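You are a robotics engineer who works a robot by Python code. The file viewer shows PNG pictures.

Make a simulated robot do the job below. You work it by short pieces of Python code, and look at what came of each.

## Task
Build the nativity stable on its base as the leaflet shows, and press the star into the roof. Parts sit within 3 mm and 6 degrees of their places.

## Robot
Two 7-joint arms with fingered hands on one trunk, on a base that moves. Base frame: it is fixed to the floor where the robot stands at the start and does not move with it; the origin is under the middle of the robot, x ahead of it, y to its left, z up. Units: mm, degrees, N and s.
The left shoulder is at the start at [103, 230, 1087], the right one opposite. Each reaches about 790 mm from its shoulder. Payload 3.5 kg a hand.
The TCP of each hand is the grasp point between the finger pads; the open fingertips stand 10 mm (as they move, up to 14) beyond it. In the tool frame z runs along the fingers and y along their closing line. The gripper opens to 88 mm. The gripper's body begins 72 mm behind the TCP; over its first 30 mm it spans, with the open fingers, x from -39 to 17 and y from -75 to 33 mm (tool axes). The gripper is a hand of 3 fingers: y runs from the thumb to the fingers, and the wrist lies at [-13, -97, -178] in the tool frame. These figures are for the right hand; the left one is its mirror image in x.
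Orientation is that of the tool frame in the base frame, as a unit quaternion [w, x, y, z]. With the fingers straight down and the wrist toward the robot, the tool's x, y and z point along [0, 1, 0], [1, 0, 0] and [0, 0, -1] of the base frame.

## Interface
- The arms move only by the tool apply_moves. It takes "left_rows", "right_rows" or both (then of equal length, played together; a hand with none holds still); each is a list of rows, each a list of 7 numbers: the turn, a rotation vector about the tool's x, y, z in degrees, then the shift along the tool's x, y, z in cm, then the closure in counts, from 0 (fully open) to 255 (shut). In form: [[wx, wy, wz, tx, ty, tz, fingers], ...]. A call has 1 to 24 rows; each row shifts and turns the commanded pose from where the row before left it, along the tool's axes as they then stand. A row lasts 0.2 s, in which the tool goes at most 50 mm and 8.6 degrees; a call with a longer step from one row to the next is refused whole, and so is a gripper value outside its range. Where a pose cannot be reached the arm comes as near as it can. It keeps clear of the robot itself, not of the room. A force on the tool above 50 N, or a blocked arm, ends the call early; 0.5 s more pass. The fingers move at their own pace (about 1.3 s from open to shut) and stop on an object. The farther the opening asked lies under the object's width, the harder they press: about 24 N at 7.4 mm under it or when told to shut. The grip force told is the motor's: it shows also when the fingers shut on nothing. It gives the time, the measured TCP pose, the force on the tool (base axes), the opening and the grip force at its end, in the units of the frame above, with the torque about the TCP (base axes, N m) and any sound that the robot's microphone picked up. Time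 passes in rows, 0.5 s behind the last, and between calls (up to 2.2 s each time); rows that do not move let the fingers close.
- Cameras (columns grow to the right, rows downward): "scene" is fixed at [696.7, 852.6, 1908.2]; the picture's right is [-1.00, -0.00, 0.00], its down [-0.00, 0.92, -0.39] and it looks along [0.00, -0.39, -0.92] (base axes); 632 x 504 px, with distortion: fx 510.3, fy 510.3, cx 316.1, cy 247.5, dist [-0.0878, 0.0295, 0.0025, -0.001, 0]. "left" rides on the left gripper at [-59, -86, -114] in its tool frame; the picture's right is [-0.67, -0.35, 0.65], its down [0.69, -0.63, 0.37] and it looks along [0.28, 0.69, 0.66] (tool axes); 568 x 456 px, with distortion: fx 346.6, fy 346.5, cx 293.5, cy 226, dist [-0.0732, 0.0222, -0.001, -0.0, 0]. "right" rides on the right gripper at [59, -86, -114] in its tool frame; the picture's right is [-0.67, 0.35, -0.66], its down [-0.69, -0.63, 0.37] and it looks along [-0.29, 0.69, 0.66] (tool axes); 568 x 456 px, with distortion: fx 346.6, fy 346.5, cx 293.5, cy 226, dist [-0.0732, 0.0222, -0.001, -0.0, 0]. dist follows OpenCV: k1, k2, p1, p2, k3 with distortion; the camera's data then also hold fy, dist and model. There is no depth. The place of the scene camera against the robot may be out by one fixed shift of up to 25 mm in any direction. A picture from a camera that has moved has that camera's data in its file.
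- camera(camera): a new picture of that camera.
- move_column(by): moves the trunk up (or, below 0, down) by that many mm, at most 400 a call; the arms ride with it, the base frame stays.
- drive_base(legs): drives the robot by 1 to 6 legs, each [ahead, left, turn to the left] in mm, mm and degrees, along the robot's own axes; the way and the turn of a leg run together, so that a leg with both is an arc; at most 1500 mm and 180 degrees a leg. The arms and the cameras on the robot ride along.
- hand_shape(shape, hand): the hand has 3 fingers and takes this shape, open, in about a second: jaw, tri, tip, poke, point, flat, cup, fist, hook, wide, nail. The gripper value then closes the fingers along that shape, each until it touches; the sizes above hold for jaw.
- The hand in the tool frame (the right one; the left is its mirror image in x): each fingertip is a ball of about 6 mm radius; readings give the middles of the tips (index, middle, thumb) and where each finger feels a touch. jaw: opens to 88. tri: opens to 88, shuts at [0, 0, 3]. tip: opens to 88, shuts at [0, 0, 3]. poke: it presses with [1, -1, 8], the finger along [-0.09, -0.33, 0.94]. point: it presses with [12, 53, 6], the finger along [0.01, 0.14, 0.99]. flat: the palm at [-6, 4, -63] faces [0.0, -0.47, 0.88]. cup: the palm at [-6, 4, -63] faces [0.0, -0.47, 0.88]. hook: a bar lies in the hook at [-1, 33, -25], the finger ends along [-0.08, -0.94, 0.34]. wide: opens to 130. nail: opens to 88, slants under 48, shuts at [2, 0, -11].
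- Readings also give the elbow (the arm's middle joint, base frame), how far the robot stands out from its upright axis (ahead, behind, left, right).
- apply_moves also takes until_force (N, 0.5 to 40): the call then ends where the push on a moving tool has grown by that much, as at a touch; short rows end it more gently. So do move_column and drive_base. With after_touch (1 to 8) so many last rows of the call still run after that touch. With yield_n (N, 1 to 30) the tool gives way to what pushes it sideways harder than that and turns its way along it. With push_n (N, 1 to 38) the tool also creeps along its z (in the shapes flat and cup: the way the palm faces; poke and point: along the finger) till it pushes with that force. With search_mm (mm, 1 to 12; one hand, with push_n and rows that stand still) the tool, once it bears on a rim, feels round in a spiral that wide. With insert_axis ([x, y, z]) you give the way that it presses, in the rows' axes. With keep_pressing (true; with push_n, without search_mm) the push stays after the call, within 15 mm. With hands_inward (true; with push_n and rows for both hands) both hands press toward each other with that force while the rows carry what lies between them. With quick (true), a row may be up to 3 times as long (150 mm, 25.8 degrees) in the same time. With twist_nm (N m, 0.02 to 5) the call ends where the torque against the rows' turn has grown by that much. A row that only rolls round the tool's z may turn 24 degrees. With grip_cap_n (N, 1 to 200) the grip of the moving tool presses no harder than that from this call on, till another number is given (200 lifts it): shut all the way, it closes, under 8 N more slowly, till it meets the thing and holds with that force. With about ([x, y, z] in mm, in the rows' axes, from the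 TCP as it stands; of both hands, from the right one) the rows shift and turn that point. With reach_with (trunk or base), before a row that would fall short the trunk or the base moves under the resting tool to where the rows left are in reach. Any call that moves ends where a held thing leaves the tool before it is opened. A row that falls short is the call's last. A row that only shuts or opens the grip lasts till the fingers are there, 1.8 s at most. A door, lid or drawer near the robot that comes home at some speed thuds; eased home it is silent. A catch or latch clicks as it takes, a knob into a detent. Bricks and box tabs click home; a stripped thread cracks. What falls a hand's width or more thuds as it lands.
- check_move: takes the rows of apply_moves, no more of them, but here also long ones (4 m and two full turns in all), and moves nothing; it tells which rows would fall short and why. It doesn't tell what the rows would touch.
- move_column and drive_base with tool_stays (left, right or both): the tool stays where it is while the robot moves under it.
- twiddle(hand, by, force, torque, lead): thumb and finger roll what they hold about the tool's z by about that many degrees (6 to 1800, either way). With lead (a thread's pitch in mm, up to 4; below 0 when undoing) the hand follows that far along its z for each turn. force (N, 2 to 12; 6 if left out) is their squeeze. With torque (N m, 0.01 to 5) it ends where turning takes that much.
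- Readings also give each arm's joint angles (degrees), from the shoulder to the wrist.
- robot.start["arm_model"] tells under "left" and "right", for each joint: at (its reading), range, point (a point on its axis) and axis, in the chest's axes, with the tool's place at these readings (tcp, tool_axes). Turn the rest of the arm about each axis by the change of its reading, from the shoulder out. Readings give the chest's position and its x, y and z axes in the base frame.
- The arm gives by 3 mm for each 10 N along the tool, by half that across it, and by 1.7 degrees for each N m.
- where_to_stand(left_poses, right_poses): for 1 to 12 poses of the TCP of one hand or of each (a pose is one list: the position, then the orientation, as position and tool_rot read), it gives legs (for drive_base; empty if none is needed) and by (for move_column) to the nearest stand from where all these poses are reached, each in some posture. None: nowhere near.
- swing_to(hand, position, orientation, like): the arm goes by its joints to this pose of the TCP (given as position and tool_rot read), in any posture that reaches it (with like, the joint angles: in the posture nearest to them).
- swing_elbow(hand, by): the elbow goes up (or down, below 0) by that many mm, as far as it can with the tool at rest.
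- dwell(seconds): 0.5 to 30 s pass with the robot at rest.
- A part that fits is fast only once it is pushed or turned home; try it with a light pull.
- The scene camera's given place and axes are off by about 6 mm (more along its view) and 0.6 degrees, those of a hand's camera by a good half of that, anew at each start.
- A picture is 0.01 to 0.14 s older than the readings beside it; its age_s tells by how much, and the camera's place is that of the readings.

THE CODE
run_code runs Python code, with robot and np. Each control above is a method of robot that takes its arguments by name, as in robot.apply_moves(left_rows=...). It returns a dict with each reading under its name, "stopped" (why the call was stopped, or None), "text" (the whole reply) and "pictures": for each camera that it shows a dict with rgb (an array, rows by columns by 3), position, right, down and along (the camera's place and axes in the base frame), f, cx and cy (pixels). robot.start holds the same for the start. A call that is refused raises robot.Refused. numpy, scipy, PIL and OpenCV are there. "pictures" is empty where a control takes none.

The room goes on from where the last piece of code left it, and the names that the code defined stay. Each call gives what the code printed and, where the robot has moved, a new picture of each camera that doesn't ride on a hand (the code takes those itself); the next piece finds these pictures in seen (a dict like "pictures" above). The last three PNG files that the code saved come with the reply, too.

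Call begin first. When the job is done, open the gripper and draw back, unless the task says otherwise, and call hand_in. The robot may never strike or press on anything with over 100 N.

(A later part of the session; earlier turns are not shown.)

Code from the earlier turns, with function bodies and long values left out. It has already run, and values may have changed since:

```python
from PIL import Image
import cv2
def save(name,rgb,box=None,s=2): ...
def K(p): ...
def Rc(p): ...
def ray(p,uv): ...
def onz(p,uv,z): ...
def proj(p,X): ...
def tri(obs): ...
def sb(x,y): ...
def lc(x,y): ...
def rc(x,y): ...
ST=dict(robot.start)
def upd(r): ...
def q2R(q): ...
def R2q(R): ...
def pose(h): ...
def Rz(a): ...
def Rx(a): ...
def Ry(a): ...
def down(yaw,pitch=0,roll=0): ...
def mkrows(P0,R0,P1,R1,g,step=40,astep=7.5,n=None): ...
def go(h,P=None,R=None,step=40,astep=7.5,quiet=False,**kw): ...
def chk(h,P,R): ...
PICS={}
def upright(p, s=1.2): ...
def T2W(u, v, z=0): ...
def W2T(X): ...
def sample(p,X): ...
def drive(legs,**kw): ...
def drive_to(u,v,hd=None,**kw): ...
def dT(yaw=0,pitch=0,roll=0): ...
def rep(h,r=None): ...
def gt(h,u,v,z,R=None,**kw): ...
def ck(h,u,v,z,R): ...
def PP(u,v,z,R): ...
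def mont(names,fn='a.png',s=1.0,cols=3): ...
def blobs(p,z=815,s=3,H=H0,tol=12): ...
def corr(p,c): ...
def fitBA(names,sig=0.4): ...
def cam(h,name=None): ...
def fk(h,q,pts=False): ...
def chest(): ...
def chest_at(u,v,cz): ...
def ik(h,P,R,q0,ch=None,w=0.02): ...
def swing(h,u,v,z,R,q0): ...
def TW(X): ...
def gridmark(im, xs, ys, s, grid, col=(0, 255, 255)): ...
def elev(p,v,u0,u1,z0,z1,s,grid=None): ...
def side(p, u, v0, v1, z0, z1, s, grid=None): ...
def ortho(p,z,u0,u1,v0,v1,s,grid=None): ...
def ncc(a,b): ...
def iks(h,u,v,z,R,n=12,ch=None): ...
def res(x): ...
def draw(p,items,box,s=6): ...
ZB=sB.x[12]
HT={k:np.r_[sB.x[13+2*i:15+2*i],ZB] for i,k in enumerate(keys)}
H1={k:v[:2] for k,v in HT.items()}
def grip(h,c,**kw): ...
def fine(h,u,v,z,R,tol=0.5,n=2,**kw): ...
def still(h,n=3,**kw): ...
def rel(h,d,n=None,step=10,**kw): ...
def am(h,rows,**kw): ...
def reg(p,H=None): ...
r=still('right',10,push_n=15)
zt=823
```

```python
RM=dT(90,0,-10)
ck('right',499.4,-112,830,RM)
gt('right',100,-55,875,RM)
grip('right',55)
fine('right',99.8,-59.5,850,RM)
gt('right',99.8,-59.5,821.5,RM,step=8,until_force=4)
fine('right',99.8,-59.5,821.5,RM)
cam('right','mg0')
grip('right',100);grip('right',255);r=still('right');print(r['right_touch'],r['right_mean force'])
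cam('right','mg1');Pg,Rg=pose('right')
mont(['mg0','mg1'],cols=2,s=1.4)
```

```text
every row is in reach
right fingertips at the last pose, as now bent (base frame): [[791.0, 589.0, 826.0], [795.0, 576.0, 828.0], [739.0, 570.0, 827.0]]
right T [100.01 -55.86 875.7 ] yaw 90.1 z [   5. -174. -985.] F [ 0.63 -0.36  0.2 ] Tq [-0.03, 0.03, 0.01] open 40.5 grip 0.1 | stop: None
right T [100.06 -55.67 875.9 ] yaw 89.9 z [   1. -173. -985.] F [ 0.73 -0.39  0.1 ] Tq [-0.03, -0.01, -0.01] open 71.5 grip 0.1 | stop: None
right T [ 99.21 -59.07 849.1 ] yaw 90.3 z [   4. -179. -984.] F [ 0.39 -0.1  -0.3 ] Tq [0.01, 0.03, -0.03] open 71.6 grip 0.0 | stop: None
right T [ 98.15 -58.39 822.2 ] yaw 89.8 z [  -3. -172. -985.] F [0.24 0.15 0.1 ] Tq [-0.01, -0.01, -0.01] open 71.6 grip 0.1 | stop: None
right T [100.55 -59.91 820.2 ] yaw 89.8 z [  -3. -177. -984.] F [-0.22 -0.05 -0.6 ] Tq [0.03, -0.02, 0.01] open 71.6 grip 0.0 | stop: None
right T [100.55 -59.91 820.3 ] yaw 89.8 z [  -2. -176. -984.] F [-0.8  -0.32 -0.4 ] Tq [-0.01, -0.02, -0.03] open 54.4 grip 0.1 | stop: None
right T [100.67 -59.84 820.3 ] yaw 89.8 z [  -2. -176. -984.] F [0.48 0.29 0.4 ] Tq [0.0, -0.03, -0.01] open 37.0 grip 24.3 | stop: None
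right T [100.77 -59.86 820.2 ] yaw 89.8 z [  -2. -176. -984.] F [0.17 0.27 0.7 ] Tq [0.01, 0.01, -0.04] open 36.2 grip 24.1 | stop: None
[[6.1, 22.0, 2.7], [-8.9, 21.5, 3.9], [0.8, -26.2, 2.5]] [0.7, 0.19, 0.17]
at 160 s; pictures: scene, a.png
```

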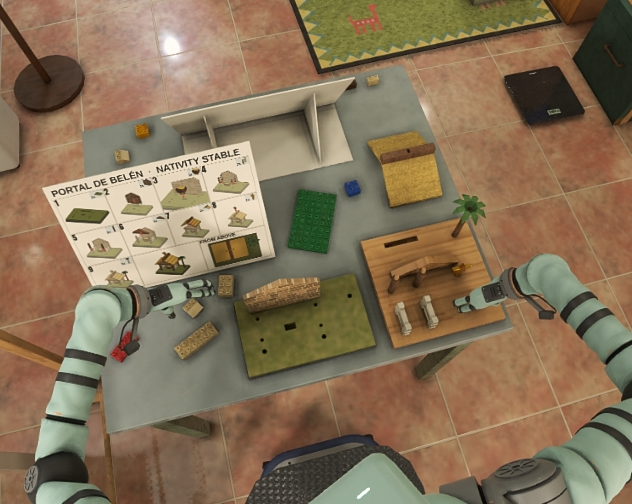

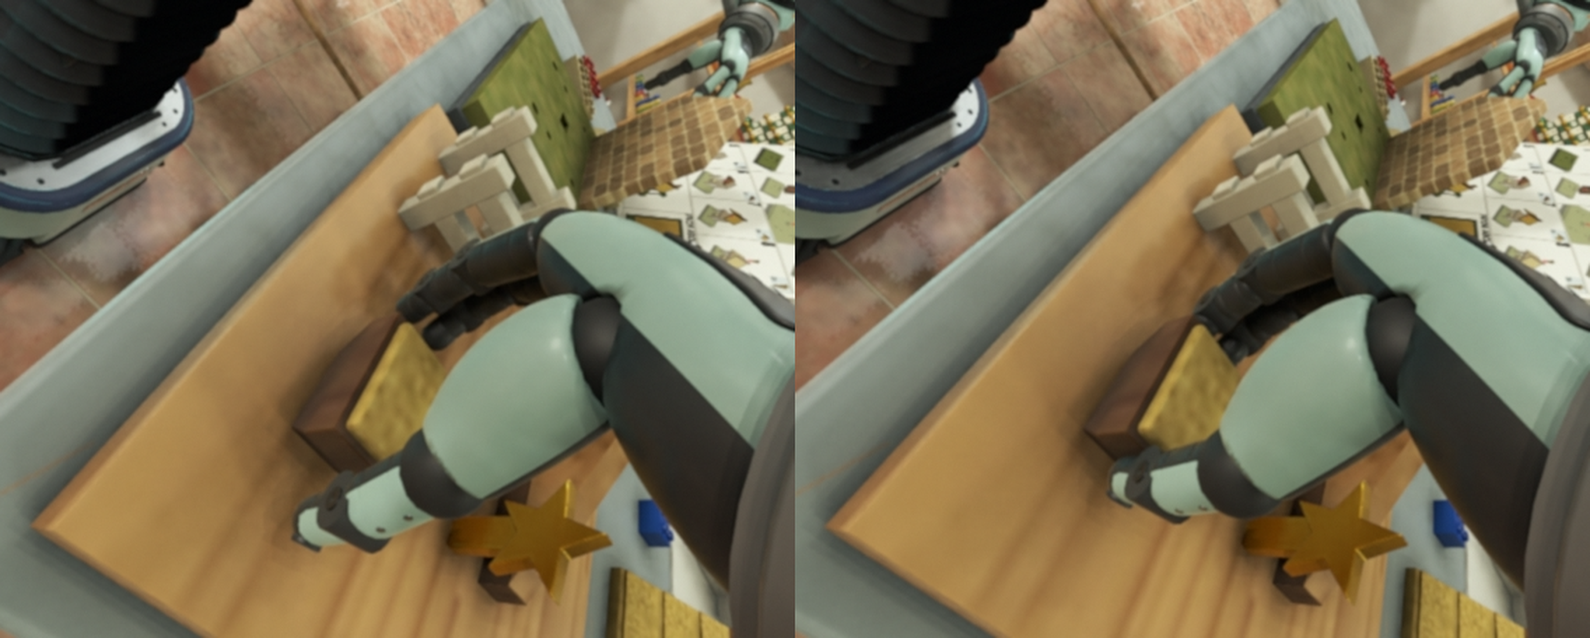

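```python
rel('right',[0,0,16],step=3,until_force=10)
r=rel('right',[0,0,30],step=10); cam('right','mg2'); print(r['right_touch'])
gt('right',101,-50,930,RM)
gt('left',660,-110,870,dT(-60,20))
gt('right',400,-50,930,RM)
gt('right',500,-90,880,RM,step=25)
r=fine('right',501.5,-112.3,846,RM,step=10); print(r['right_touch'])
a=PICS['mp0']=reg(cam('right','mp0'));b=PICS['mp0l']=reg(cam('left','mp0l'))
mont(['mg1','mg2','mp0','mp0l'],cols=2,s=1.4)
```

```text
right T [ 99.22 -59.89 835.2 ] yaw 89.8 z [  -2. -176. -984.] F [0.31 0.44 0.1 ] Tq [-0.01, 0.01, -0.02] open 36.1 grip 24.0 | stop: None
right T [ 99.07 -59.24 867.2 ] yaw 90.1 z [  -5. -178. -984.] F [ 0.25 -1.09 -0.1 ] Tq [-0.02, 0.0, -0.02] open 36.1 grip 23.9 | stop: None
[[6.1, 22.1, 2.7], [-8.6, 22.1, 4.9], [-0.6, -25.0, 2.6]]
right T [101.64 -50.09 930.  ] yaw 90.1 z [  -6. -177. -984.] F [-1.02  0.05 -0.7 ] Tq [0.0, 0.01, -0.02] open 36.1 grip 23.8 | stop: None
left T [ 664.93 -110.5   872.5 ] yaw -59.9 z [-292. -172. -941.] F [ 0.24 -0.68  0.  ] Tq [-0.02, -0.02, 0.02] open 87.8 grip 0.1 | stop: None
right T [401.4  -52.69 929.8 ] yaw 89.8 z [   1. -166. -986.] F [ 0.17 -0.15  0.  ] Tq [0.03, -0.01, 0.04] open 35.7 grip 23.8 | stop: None
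right T [500.  -87.6 880. ] yaw 89.7 z [  -0. -172. -985.] F [ 0.27 -0.58 -0.4 ] Tq [0.01, -0.03, -0.01] open 35.7 grip 24.2 | stop: None
right T [ 501.63 -112.62  846.2 ] yaw 90.2 z [   3. -175. -985.] F [0.46 0.2  0.3 ] Tq [0.01, 0.03, 0.01] open 35.7 grip 23.9 | stop: None
[[5.9, 22.1, 3.4], [-9.0, 20.8, 2.3], [0.6, -26.9, 3.0]]
reg ['FR2', 'FL2', 'PR', 'PL'] [-0.57 -0.63  1.43  0.03 -0.08  0.09]
reg ['FL1', 'FR2', 'FL2', 'PL', 'PR'] [ 0.17  0.42 -0.47 -0.02  0.08 -0.02]
at 172 s; pictures: scene, a.png
```

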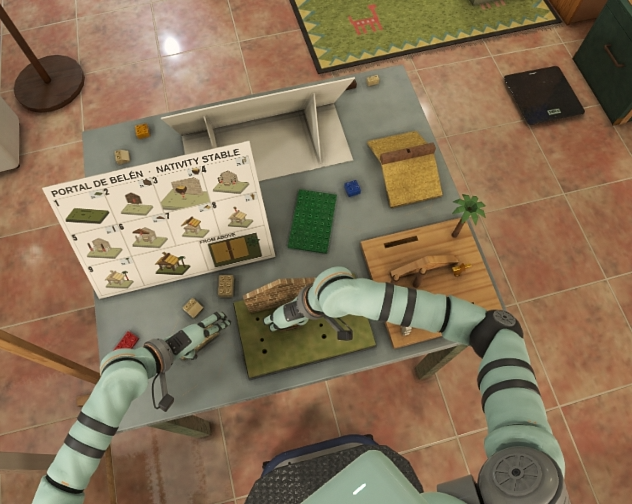

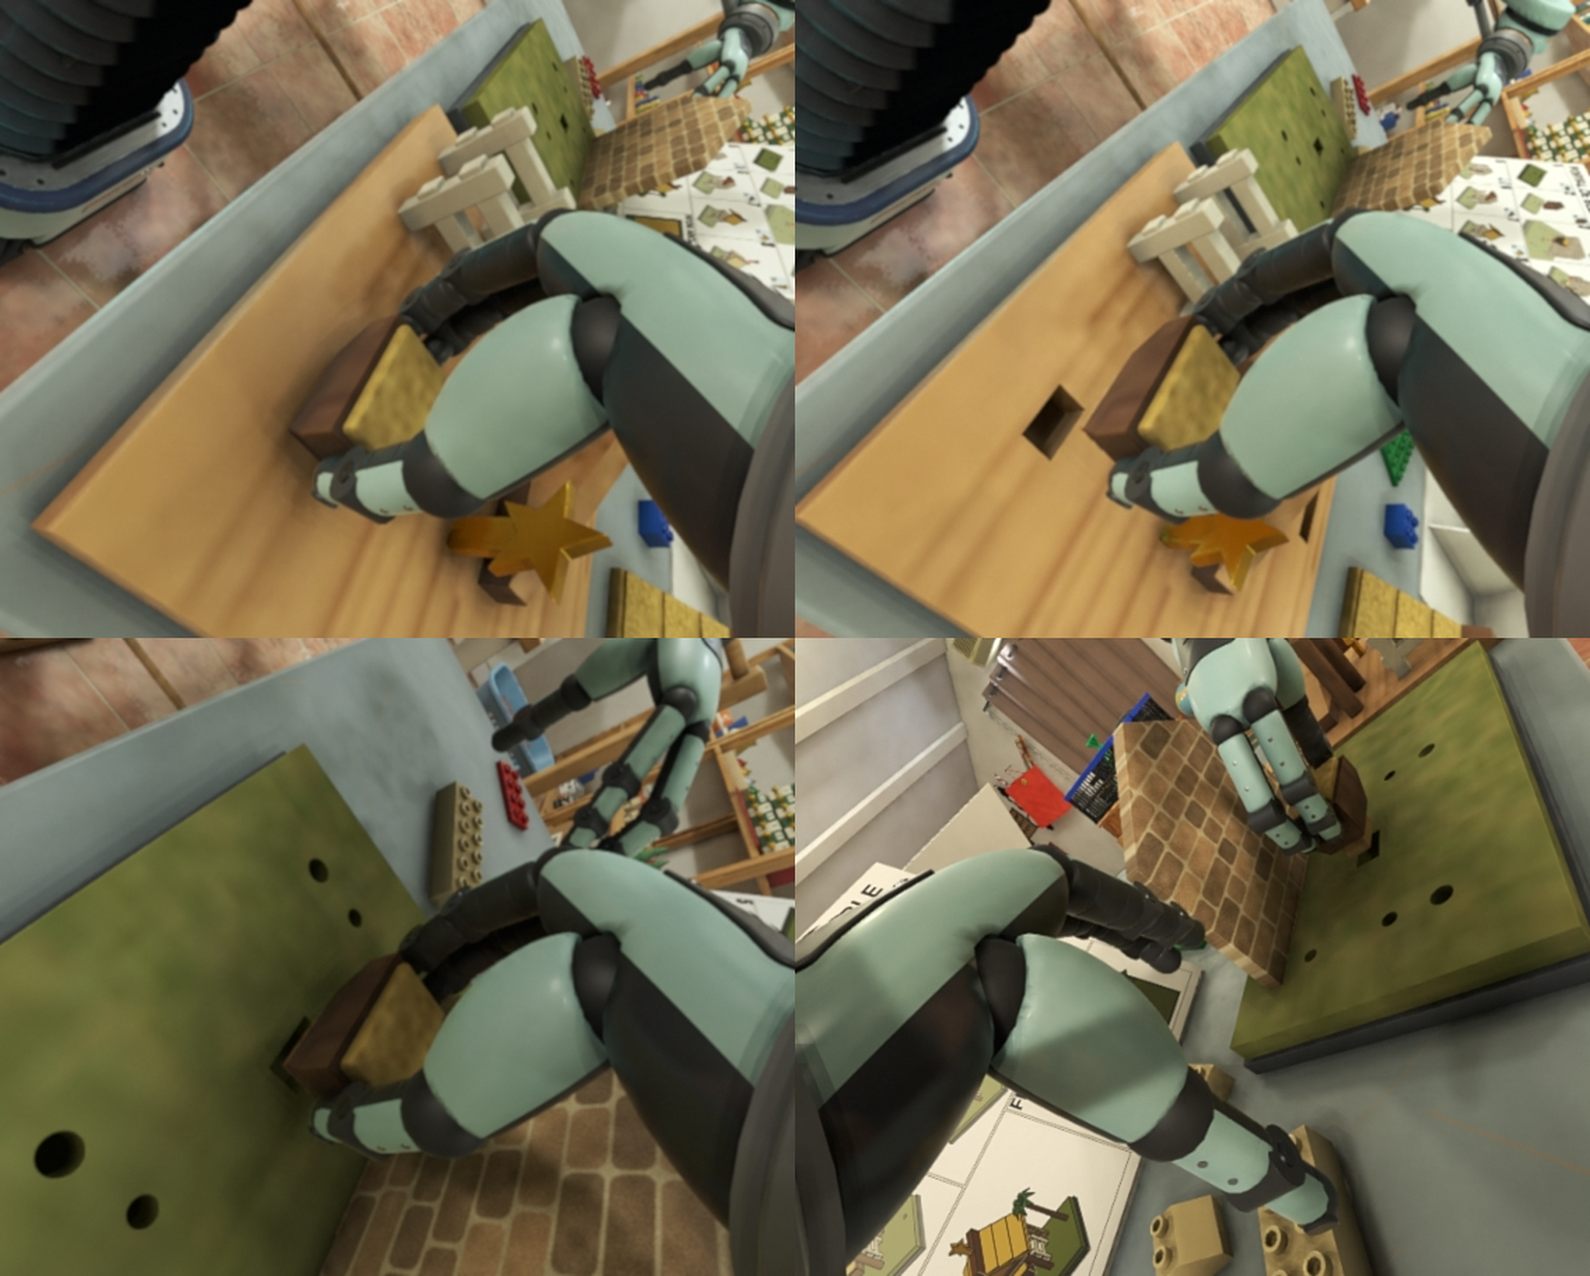

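```python
def box_edges(c,h):
    c=np.array(c,float);E=[]
    for ax in range(3):
        o=[i for i in range(3) if i!=ax]
        for s1 in(-1,1):
            for s2 in(-1,1):
                p=c.copy();p[o[0]]+=s1*h[o[0]];p[o[1]]+=s2*h[o[1]];a=p.copy();b=p.copy();a[ax]-=h[ax];b[ax]+=h[ax];E.append((a,b))
    return E
def view(p,c,half=45,s=8,segs=(),pts=(),col=(0,255,255)):
    # upright virtual view centred on table point c, s px per mm at that distance
    C=T2W(*c);z=C-p['position'];D=np.linalg.norm(z);z/=D;x=np.cross(z,[0,0,1.]);x/=np.linalg.norm(x);y=np.cross(z,x)
    g=np.arange(-half,half,1/s);A,B=np.meshgrid(g,g)
    im=sample(p,C+A[...,None]*x+B[...,None]*y).copy()
    def pr(X):
        d=T2W(*X)-p['position'];d=d*D/(d@z);return tuple(int(round((t+half)*s*16)) for t in(d@x,d@y))
    for a,b in segs: cv2.line(im,pr(a),pr(b),col,1,cv2.LINE_AA,4)
    for a in pts: cv2.circle(im,pr(a),32,(255,0,0),-1,cv2.LINE_AA,4)
    back=lambda px,py: proj(p,C+(px/s-half)*x+(py/s-half)*y)[0]
    return im,back
def bright(im,g=0.65): return (255*(im/255.)**g).astype(np.uint8)
hu,hv=H1['man']
E=box_edges([hu,hv,844.3],[24,15,7.3])+box_edges([hu,hv,ZB],[12.2,7.2,0])
va,ba=view(a,[hu,hv,830],40,9,E);vb,bb=view(b,[hu,hv,830],40,9,E)
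mont([bright(va),bright(vb),bright(view(a,[hu,hv,830],40,9)[0]),bright(view(b,[hu,hv,830],40,9)[0])],cols=2)
```

```text
at 172 s; pictures: a.png
```

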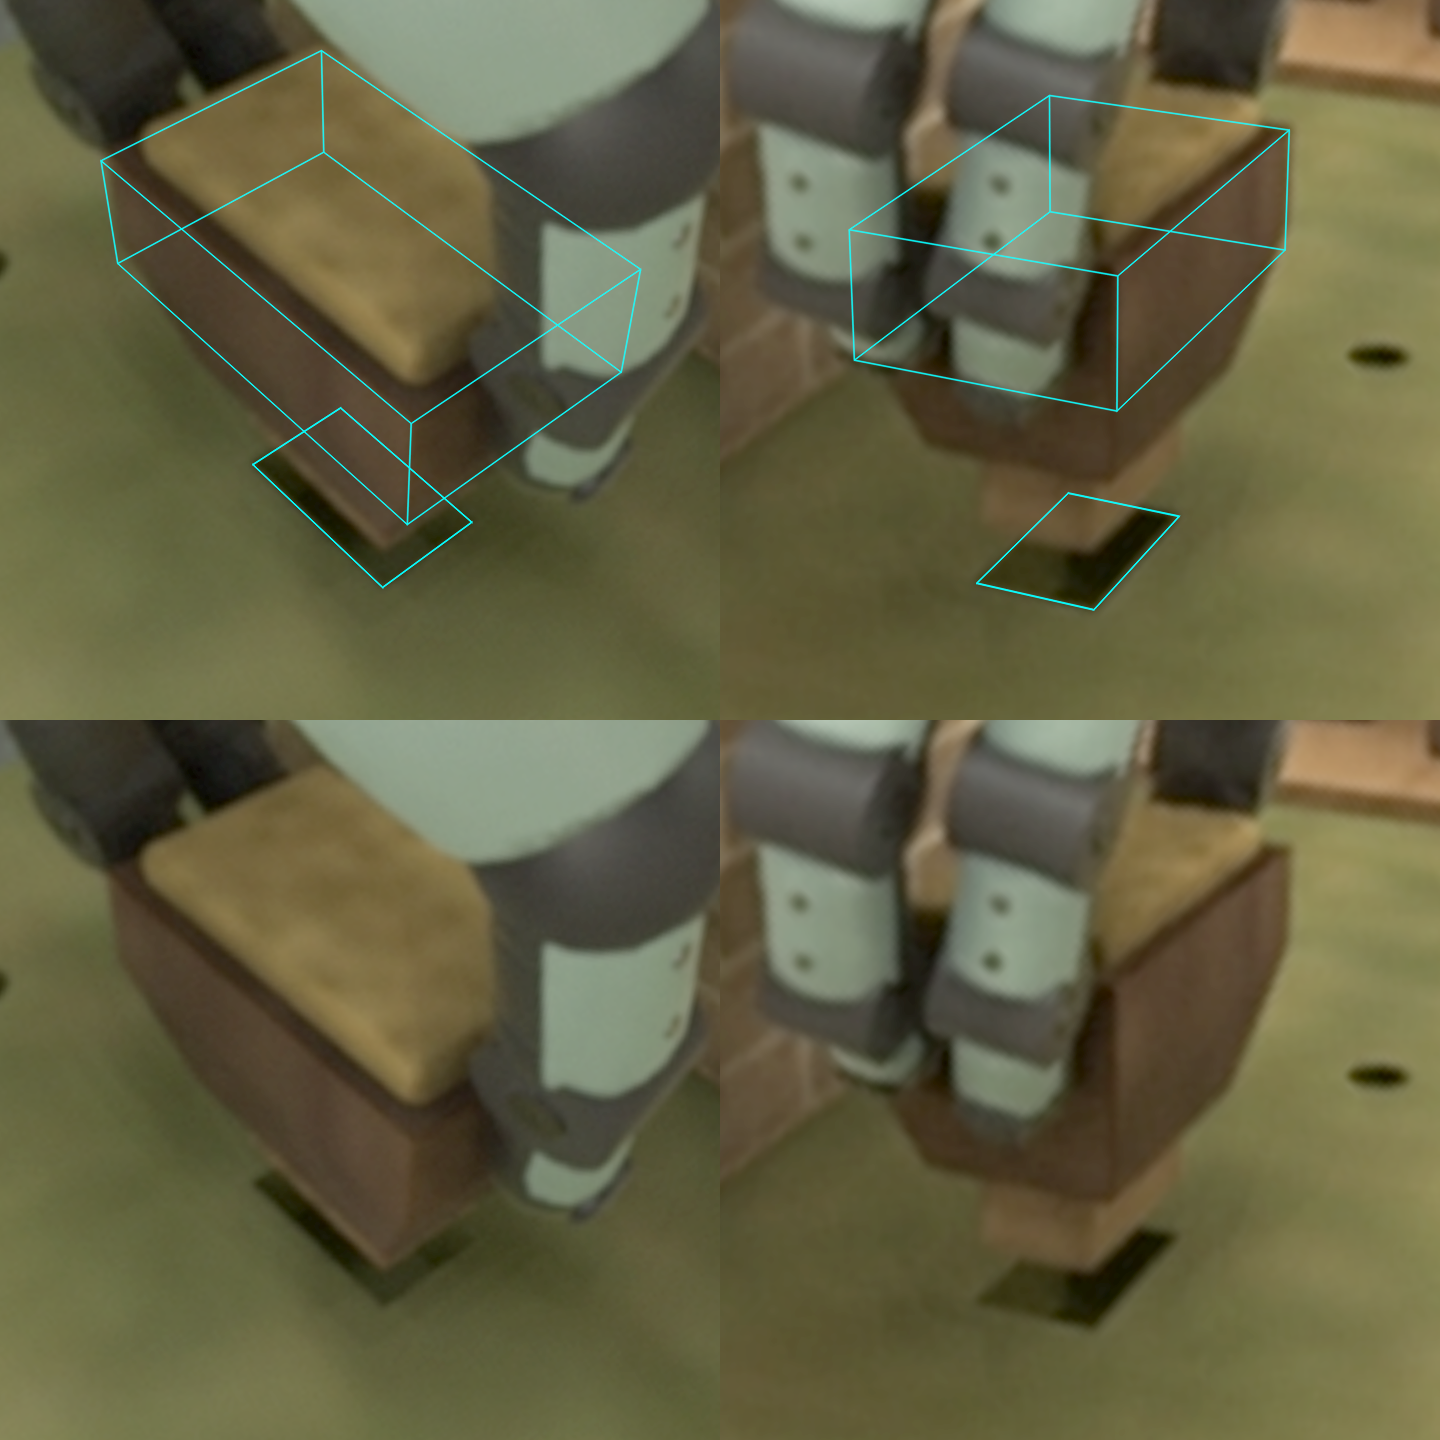

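```python
r=rel('right',[0,0,-21],step=1.5,until_force=5)
a=PICS['mp1']=reg(cam('right','mp1'));b=PICS['mp1l']=reg(cam('left','mp1l'))
mont([bright(view(a,[hu,hv,820],40,9)[0]),bright(view(b,[hu,hv,820],40,9)[0])],cols=2)
```

```text
> stopped in row 14 (right hand): the force on the tool changed by as much as was asked; the commanded pose now lies on the row's line, as far along as the tool got
right T [ 503.4  -112.55  827.7 ] yaw 90.3 z [   5. -174. -985.] F [ 0.7  -0.07  1.3 ] Tq [0.01, 0.04, 0.01] open 35.7 grip 23.9 | stop: stopped in row 14 (right hand): the force on the tool changed by as much as was asked; the commanded pose now lies on the row's line, as far along as the tool got
reg ['FL2', 'FR2', 'PR', 'PL'] [-0.5  -0.51  1.1   0.   -0.13  0.02]
reg ['FL1', 'FR2', 'FL2', 'PL', 'PR'] [ 0.23  0.37 -0.49 -0.02  0.08 -0.02]
at 176 s; pictures: scene, a.png
```

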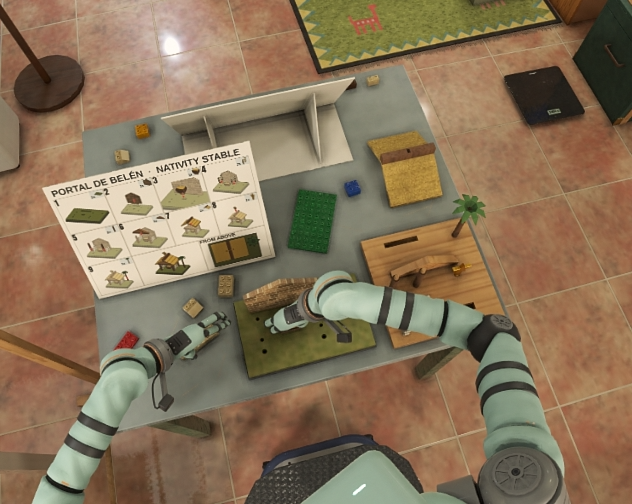

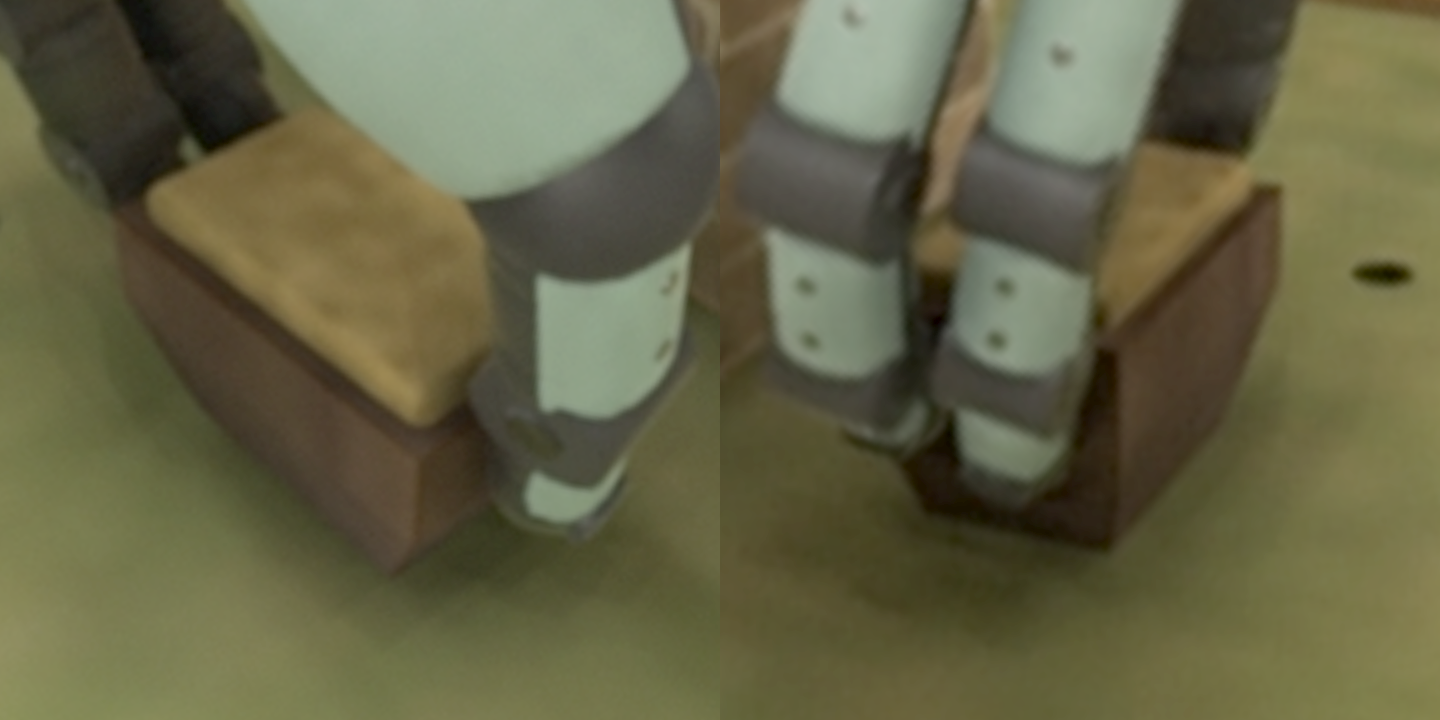

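```python
rel('right',[0,0,-2],n=2); rel('right',[0,0,2],n=1)
grip('right',60)
rel('right',[0,8,50],step=12)
cam('right','mp2');cam('left','mp2l')
gt('right',480,-50,930,RM)
grip('right',165); print(ST['right_fingertips'])
gt('right',260,-45,930,RM)
fine('right',260,-58,885,RM);cam('right','f0')
fine('right',200,-58,885,RM);cam('right','f1')
mont(['mp2','mp2l','f0','f1'],cols=2,s=1.4)
```

```text
right T [ 503.53 -112.47  827.4 ] yaw 90.3 z [   3. -175. -985.] F [-0.58 -1.92  5.8 ] Tq [-0.05, 0.02, 0.03] open 35.7 grip 24.0 | stop: None
right T [ 503.48 -112.26  827.7 ] yaw 90.3 z [   5. -174. -985.] F [ 0.42 -1.24  0.7 ] Tq [0.02, 0.02, 0.04] open 35.7 grip 23.9 | stop: None
right T [ 503.33 -112.01  827.2 ] yaw 90.2 z [   3. -175. -985.] F [0.9  0.29 0.1 ] Tq [0.0, -0.02, 0.01] open 68.7 grip 0.1 | stop: None
right T [ 503.39 -104.3   877.4 ] yaw 90.2 z [   3. -175. -985.] F [ 0.12  0.07 -0.4 ] Tq [-0.01, -0.01, -0.02] open 68.7 grip 0.1 | stop: None
right T [479.36 -48.19 930.3 ] yaw 90.1 z [  -4. -175. -984.] F [-0.34 -0.53  0.  ] Tq [-0.01, -0.01, 0.05] open 68.2 grip 0.0 | stop: None
right T [479.36 -48.19 930.2 ] yaw 90.1 z [  -5. -174. -985.] F [-0.53 -0.49 -0.4 ] Tq [0.01, 0.02, -0.01] open 28.6 grip 0.0 | stop: None
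[[5.0, 19.4, 3.8], [-8.9, 20.9, 2.7], [0.1, -21.2, 3.2]]
right T [259.08 -44.14 927.8 ] yaw 89.7 z [  -2. -176. -984.] F [-0.02  0.32 -0.2 ] Tq [-0.05, 0.0, 0.05] open 29.0 grip 0.1 | stop: None
right T [261.17 -55.27 884.2 ] yaw 90.0 z [   0. -172. -985.] F [-0.88  1.04  0.9 ] Tq [-0.02, 0.0, -0.04] open 29.0 grip 0.0 | stop: None
right T [199.96 -57.43 885.8 ] yaw 90.1 z [   2. -171. -985.] F [-0.12  0.34 -0.3 ] Tq [0.0, -0.02, 0.02] open 29.0 grip 0.0 | stop: None
at 190 s; pictures: scene, a.png
```

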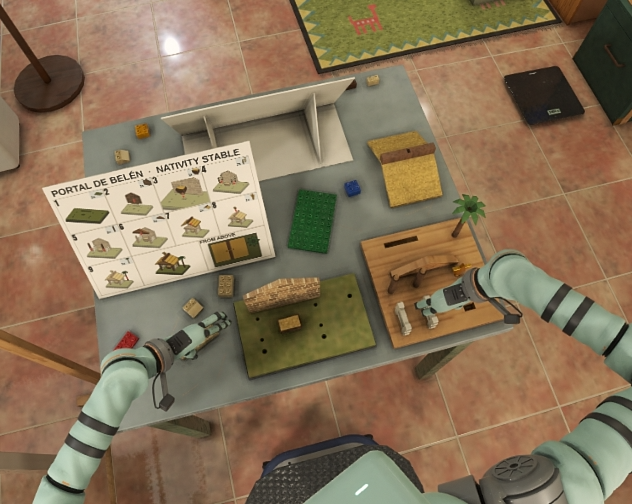

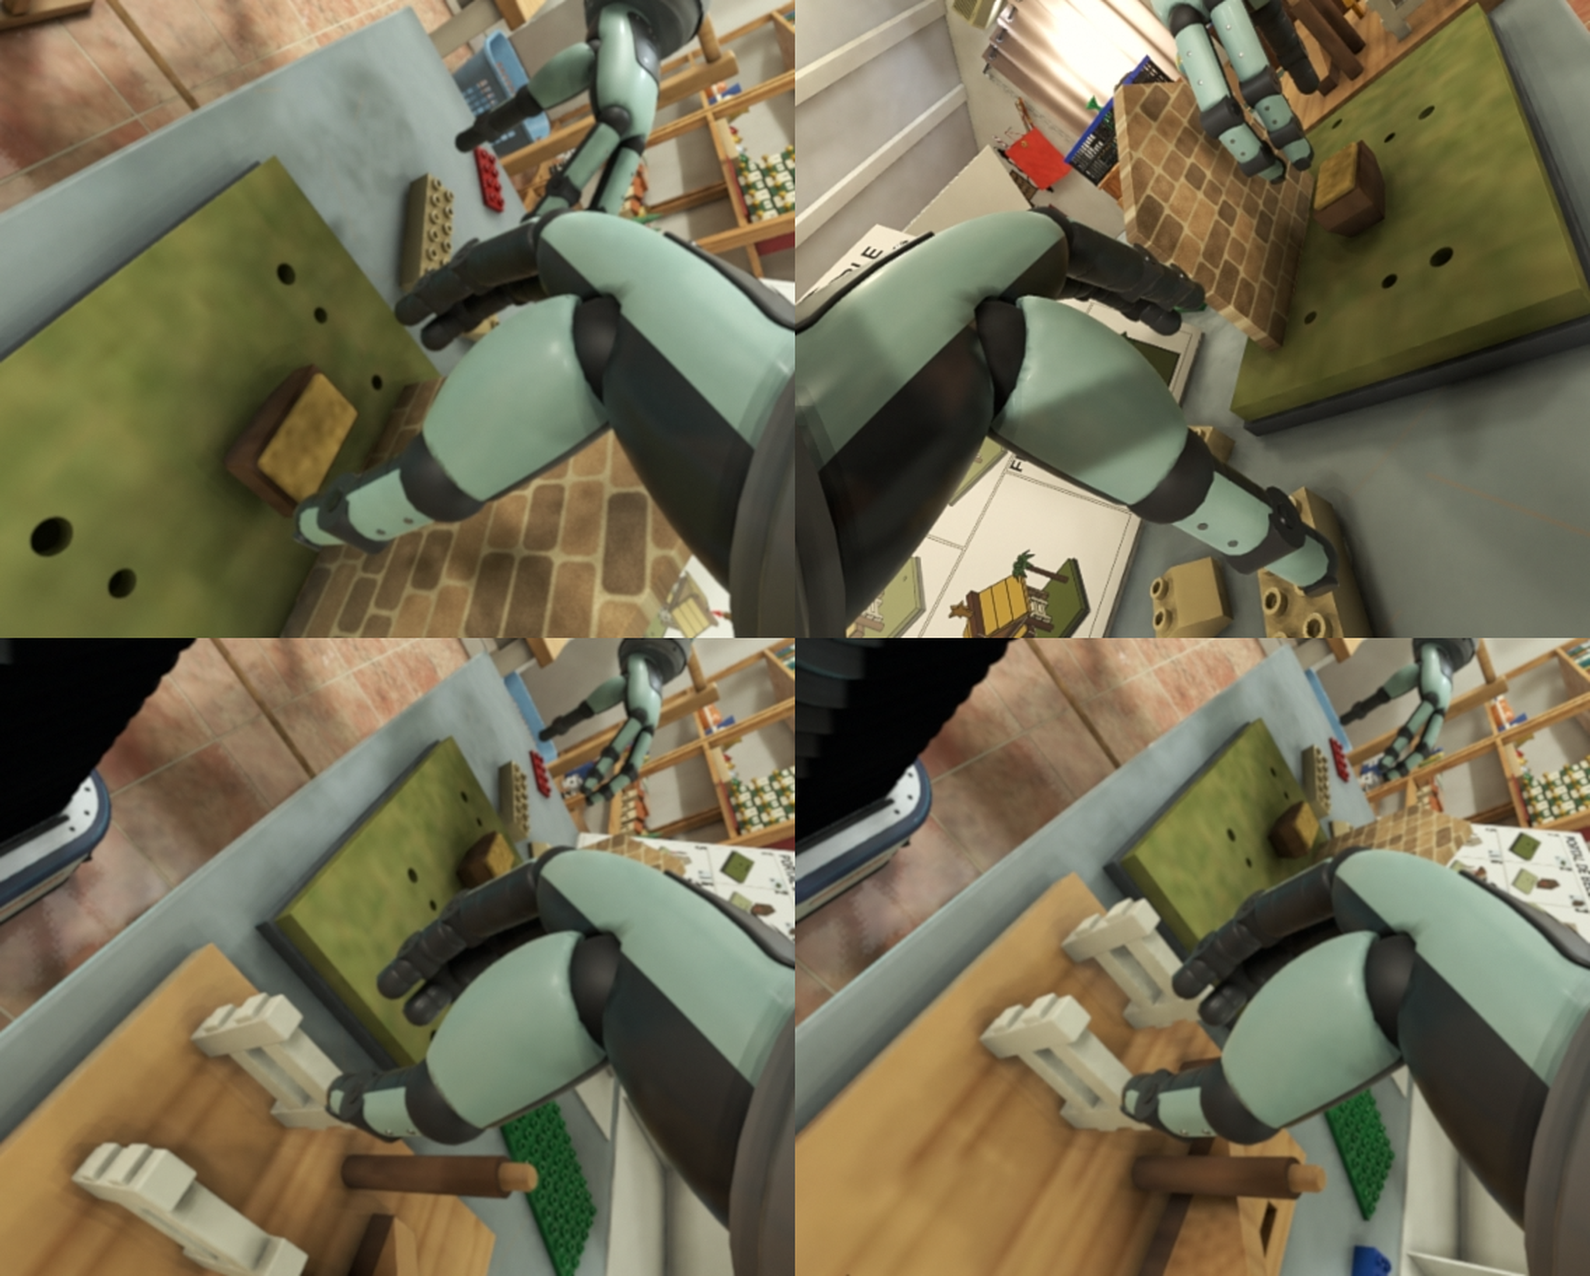

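```python
def fence(u,v,z0):
    return box_edges([u,v+24,z0+25],[6,6,25])+box_edges([u,v-24,z0+25],[6,6,25])+box_edges([u,v,z0+40],[5,32.5,5])
ims=[]
for n,u in[('f1',200),('b5',200),('b2',200),('f0',260),('b5',260),('b2',260)]:
    ims.append(view(PICS[n],[u,-65,825],45,6,fence(u,-65,798.5),col=(255,0,0))[0])
mont(ims,cols=3)
```

```text
at 190 s; pictures: a.png
```

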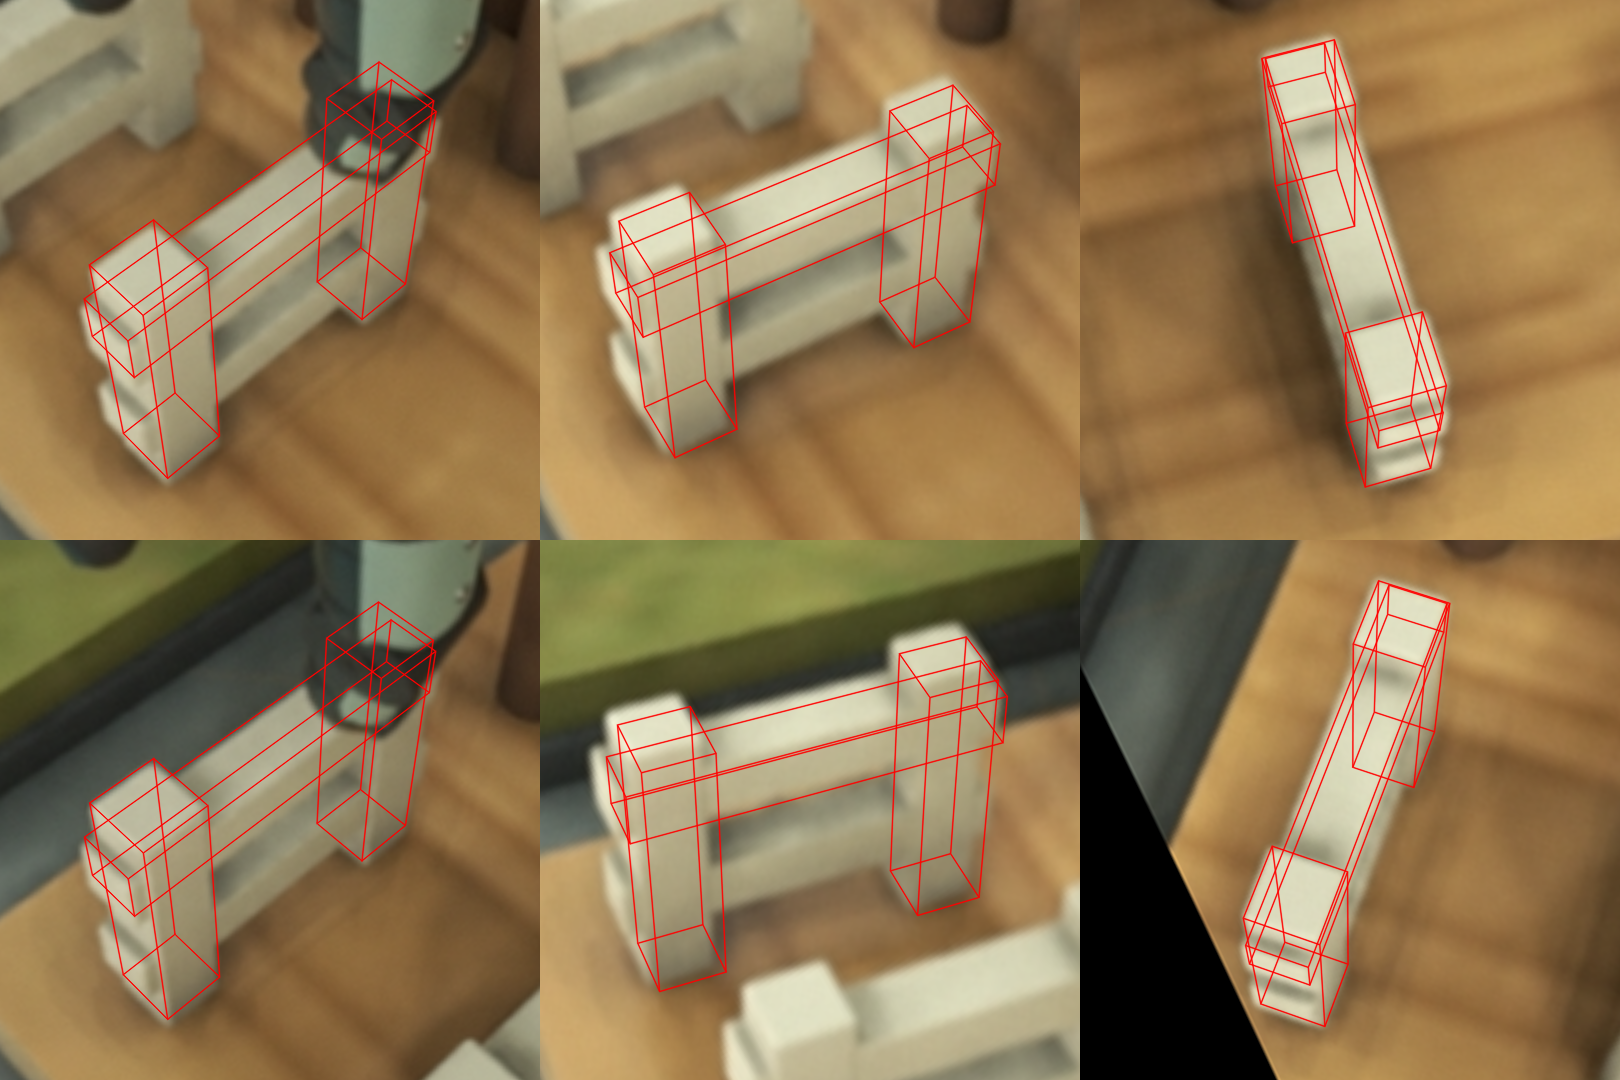

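```python
def pick(u,v,z,R,c1,pre=25,name='g'):
    fine('right',u,v,z+pre,R)
    r=gt('right',u,v,z,R,step=6,until_force=4,quiet=True)
    if r['stopped']: rep('right'); return None
    fine('right',u,v,z,R)
    cam('right',name+'0')
    grip('right',c1);grip('right',255);r=still('right');print(r.get('right_touch'),r['right_mean force'])
    cam('right',name+'1');return pose('right')
Pg,Rg=pick(260,-63,841.8,RM,200,name='fg')
mont(['fg0','fg1'],cols=2,s=1.4)
```

```text
right T [259.33 -66.04 866.5 ] yaw 90.1 z [   3. -178. -984.] F [0.46 0.2  0.5 ] Tq [0.0, 0.01, 0.03] open 29.0 grip 0.1 | stop: None
right T [260.8  -62.59 841.5 ] yaw 89.7 z [   4. -174. -985.] F [-0.44  0.31  1.2 ] Tq [-0.04, 0.01, 0.02] open 29.0 grip 0.1 | stop: None
right T [260.9  -62.62 841.6 ] yaw 89.7 z [   4. -174. -985.] F [ 0.73 -0.39  0.4 ] Tq [0.01, 0.01, 0.0] open 19.7 grip 0.1 | stop: None
right T [261.12 -62.57 841.5 ] yaw 89.7 z [   4. -174. -985.] F [ 0.02  0.51 -0.4 ] Tq [0.03, 0.0, -0.02] open 4.1 grip 24.5 | stop: None
right T [261.02 -62.55 841.5 ] yaw 89.7 z [   4. -174. -985.] F [ 0.46  0.61 -0.1 ] Tq [-0.02, 0.0, 0.04] open 3.9 grip 24.0 | stop: None
[[3.9, 4.7, 4.0], [-10.4, 3.9, 2.8], [-0.2, -6.6, 2.2]] [0.04, 0.56, -0.36]
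at 198 s; pictures: scene, a.png
```

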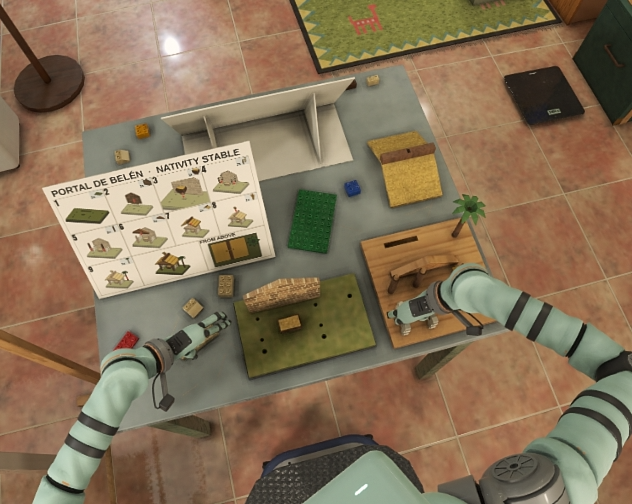

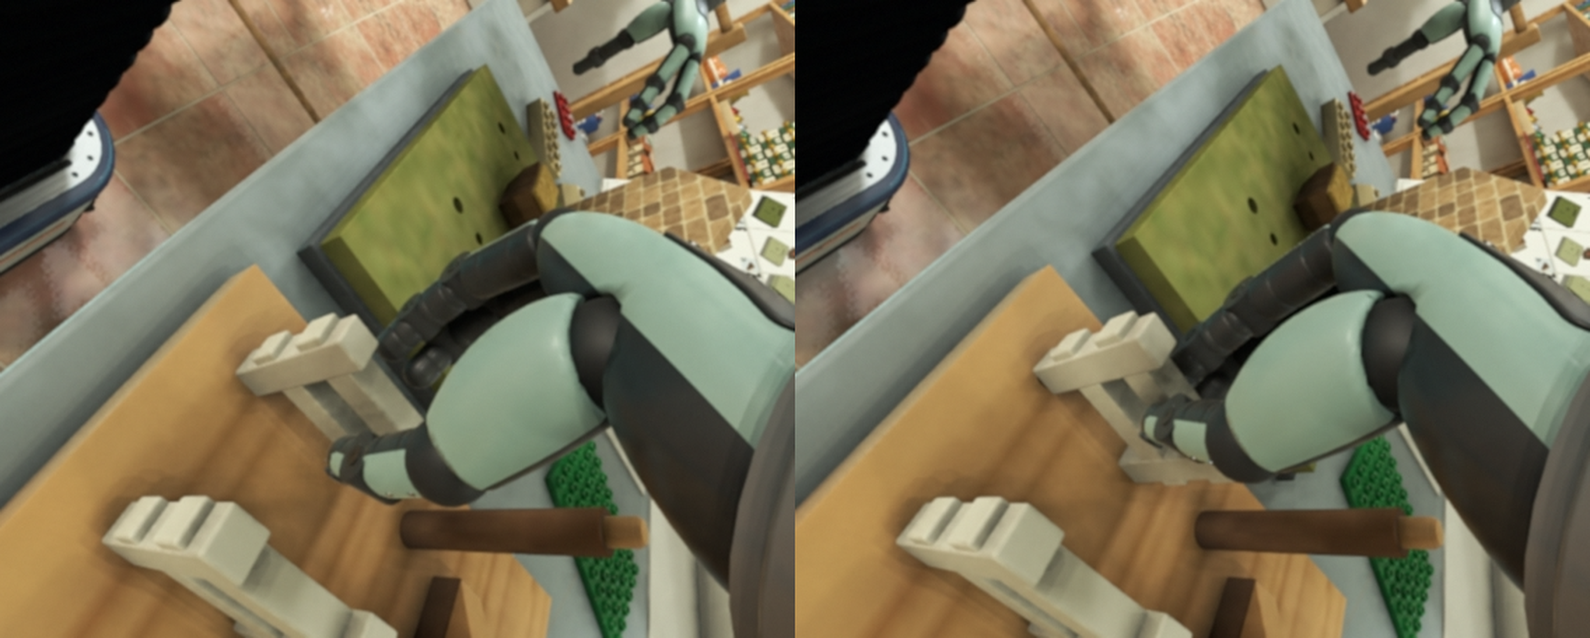

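```python
rel('right',[0,0,16],step=3,until_force=10)
r=rel('right',[0,0,40],step=10); cam('right','fg2'); print(r['right_touch'])
gt('left',700,-120,865,dT(-62,22))
gt('right',400,-70,915,RM,step=25)
gt('right',560,-100,910,RM,step=25)
r=fine('right',566.5,-120.3,866,RM,step=10); print(r['right_touch'])
a=PICS['fp0']=reg(cam('right','fp0'));b=PICS['fp0l']=reg(cam('left','fp0l'))
mont(['fg1','fg2','fp0','fp0l'],cols=2,s=1.2)
def circ(c,r,n=24): 
    P=[np.array([c[0]+r*np.cos(t),c[1]+r*np.sin(t),c[2]]) for t in np.linspace(0,2*np.pi,n+1)];return list(zip(P[:-1],P[1:]))
def vline(k,z0,z1): return [(np.r_[H1[k],z0],np.r_[H1[k],z1])]
c=(HT['FL1']+HT['FL2'])/2
E=fence(c[0],c[1],823)+circ(HT['FL1'],4)+circ(HT['FL2'],4)+vline('FL1',ZB,823)+vline('FL2',ZB,823)
mont([bright(view(q,c+[0,0,25],45,8,e,col=(255,0,0))[0]) for e in(E,()) for q in(a,b)],'b.png',cols=2)
```

```text
right T [259.3  -62.84 856.3 ] yaw 89.7 z [   4. -174. -985.] F [-0.12 -0.07  0.3 ] Tq [-0.01, 0.01, -0.02] open 3.6 grip 23.8 | stop: None
right T [260.95 -62.84 897.6 ] yaw 89.7 z [   4. -174. -985.] F [ 0.17 -0.15  0.2 ] Tq [-0.02, -0.01, -0.01] open 3.6 grip 24.4 | stop: None
[[5.3, 3.9, 3.5], [-10.5, 3.4, 3.8], [-0.3, -7.2, 1.9]]
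left T [ 700.32 -121.11  864.6 ] yaw -62.2 z [-331. -178. -927.] F [ 0.61 -0.05  0.3 ] Tq [0.03, 0.03, 0.01] open 87.8 grip 0.0 | stop: None
right T [401.7  -68.52 915.4 ] yaw 90.1 z [  -2. -179. -984.] F [-0.03  1.14 -0.1 ] Tq [-0.01, 0.0, 0.0] open 3.3 grip 24.5 | stop: None
right T [ 558.   -102.16  907.2 ] yaw 90.1 z [  -5. -174. -985.] F [-0.56  0.24 -1.2 ] Tq [0.01, -0.01, -0.01] open 3.9 grip 24.0 | stop: None
right T [ 566.41 -119.38  867.3 ] yaw 90.3 z [   0. -175. -985.] F [ 0.24  0.15 -0.6 ] Tq [-0.01, 0.02, 0.0] open 3.4 grip 23.6 | stop: None
[[4.7, 4.1, 3.0], [-9.9, 3.4, 2.6], [0.2, -7.0, 2.2]]
reg ['PL'] [ 0.55 -0.    0.26  0.    0.18 -0.  ]
reg ['palm', 'FR2', 'PL', 'PR'] [-0.04  0.76  0.06 -0.11 -0.07  0.07]
at 209 s; pictures: scene, a.png, b.png
```

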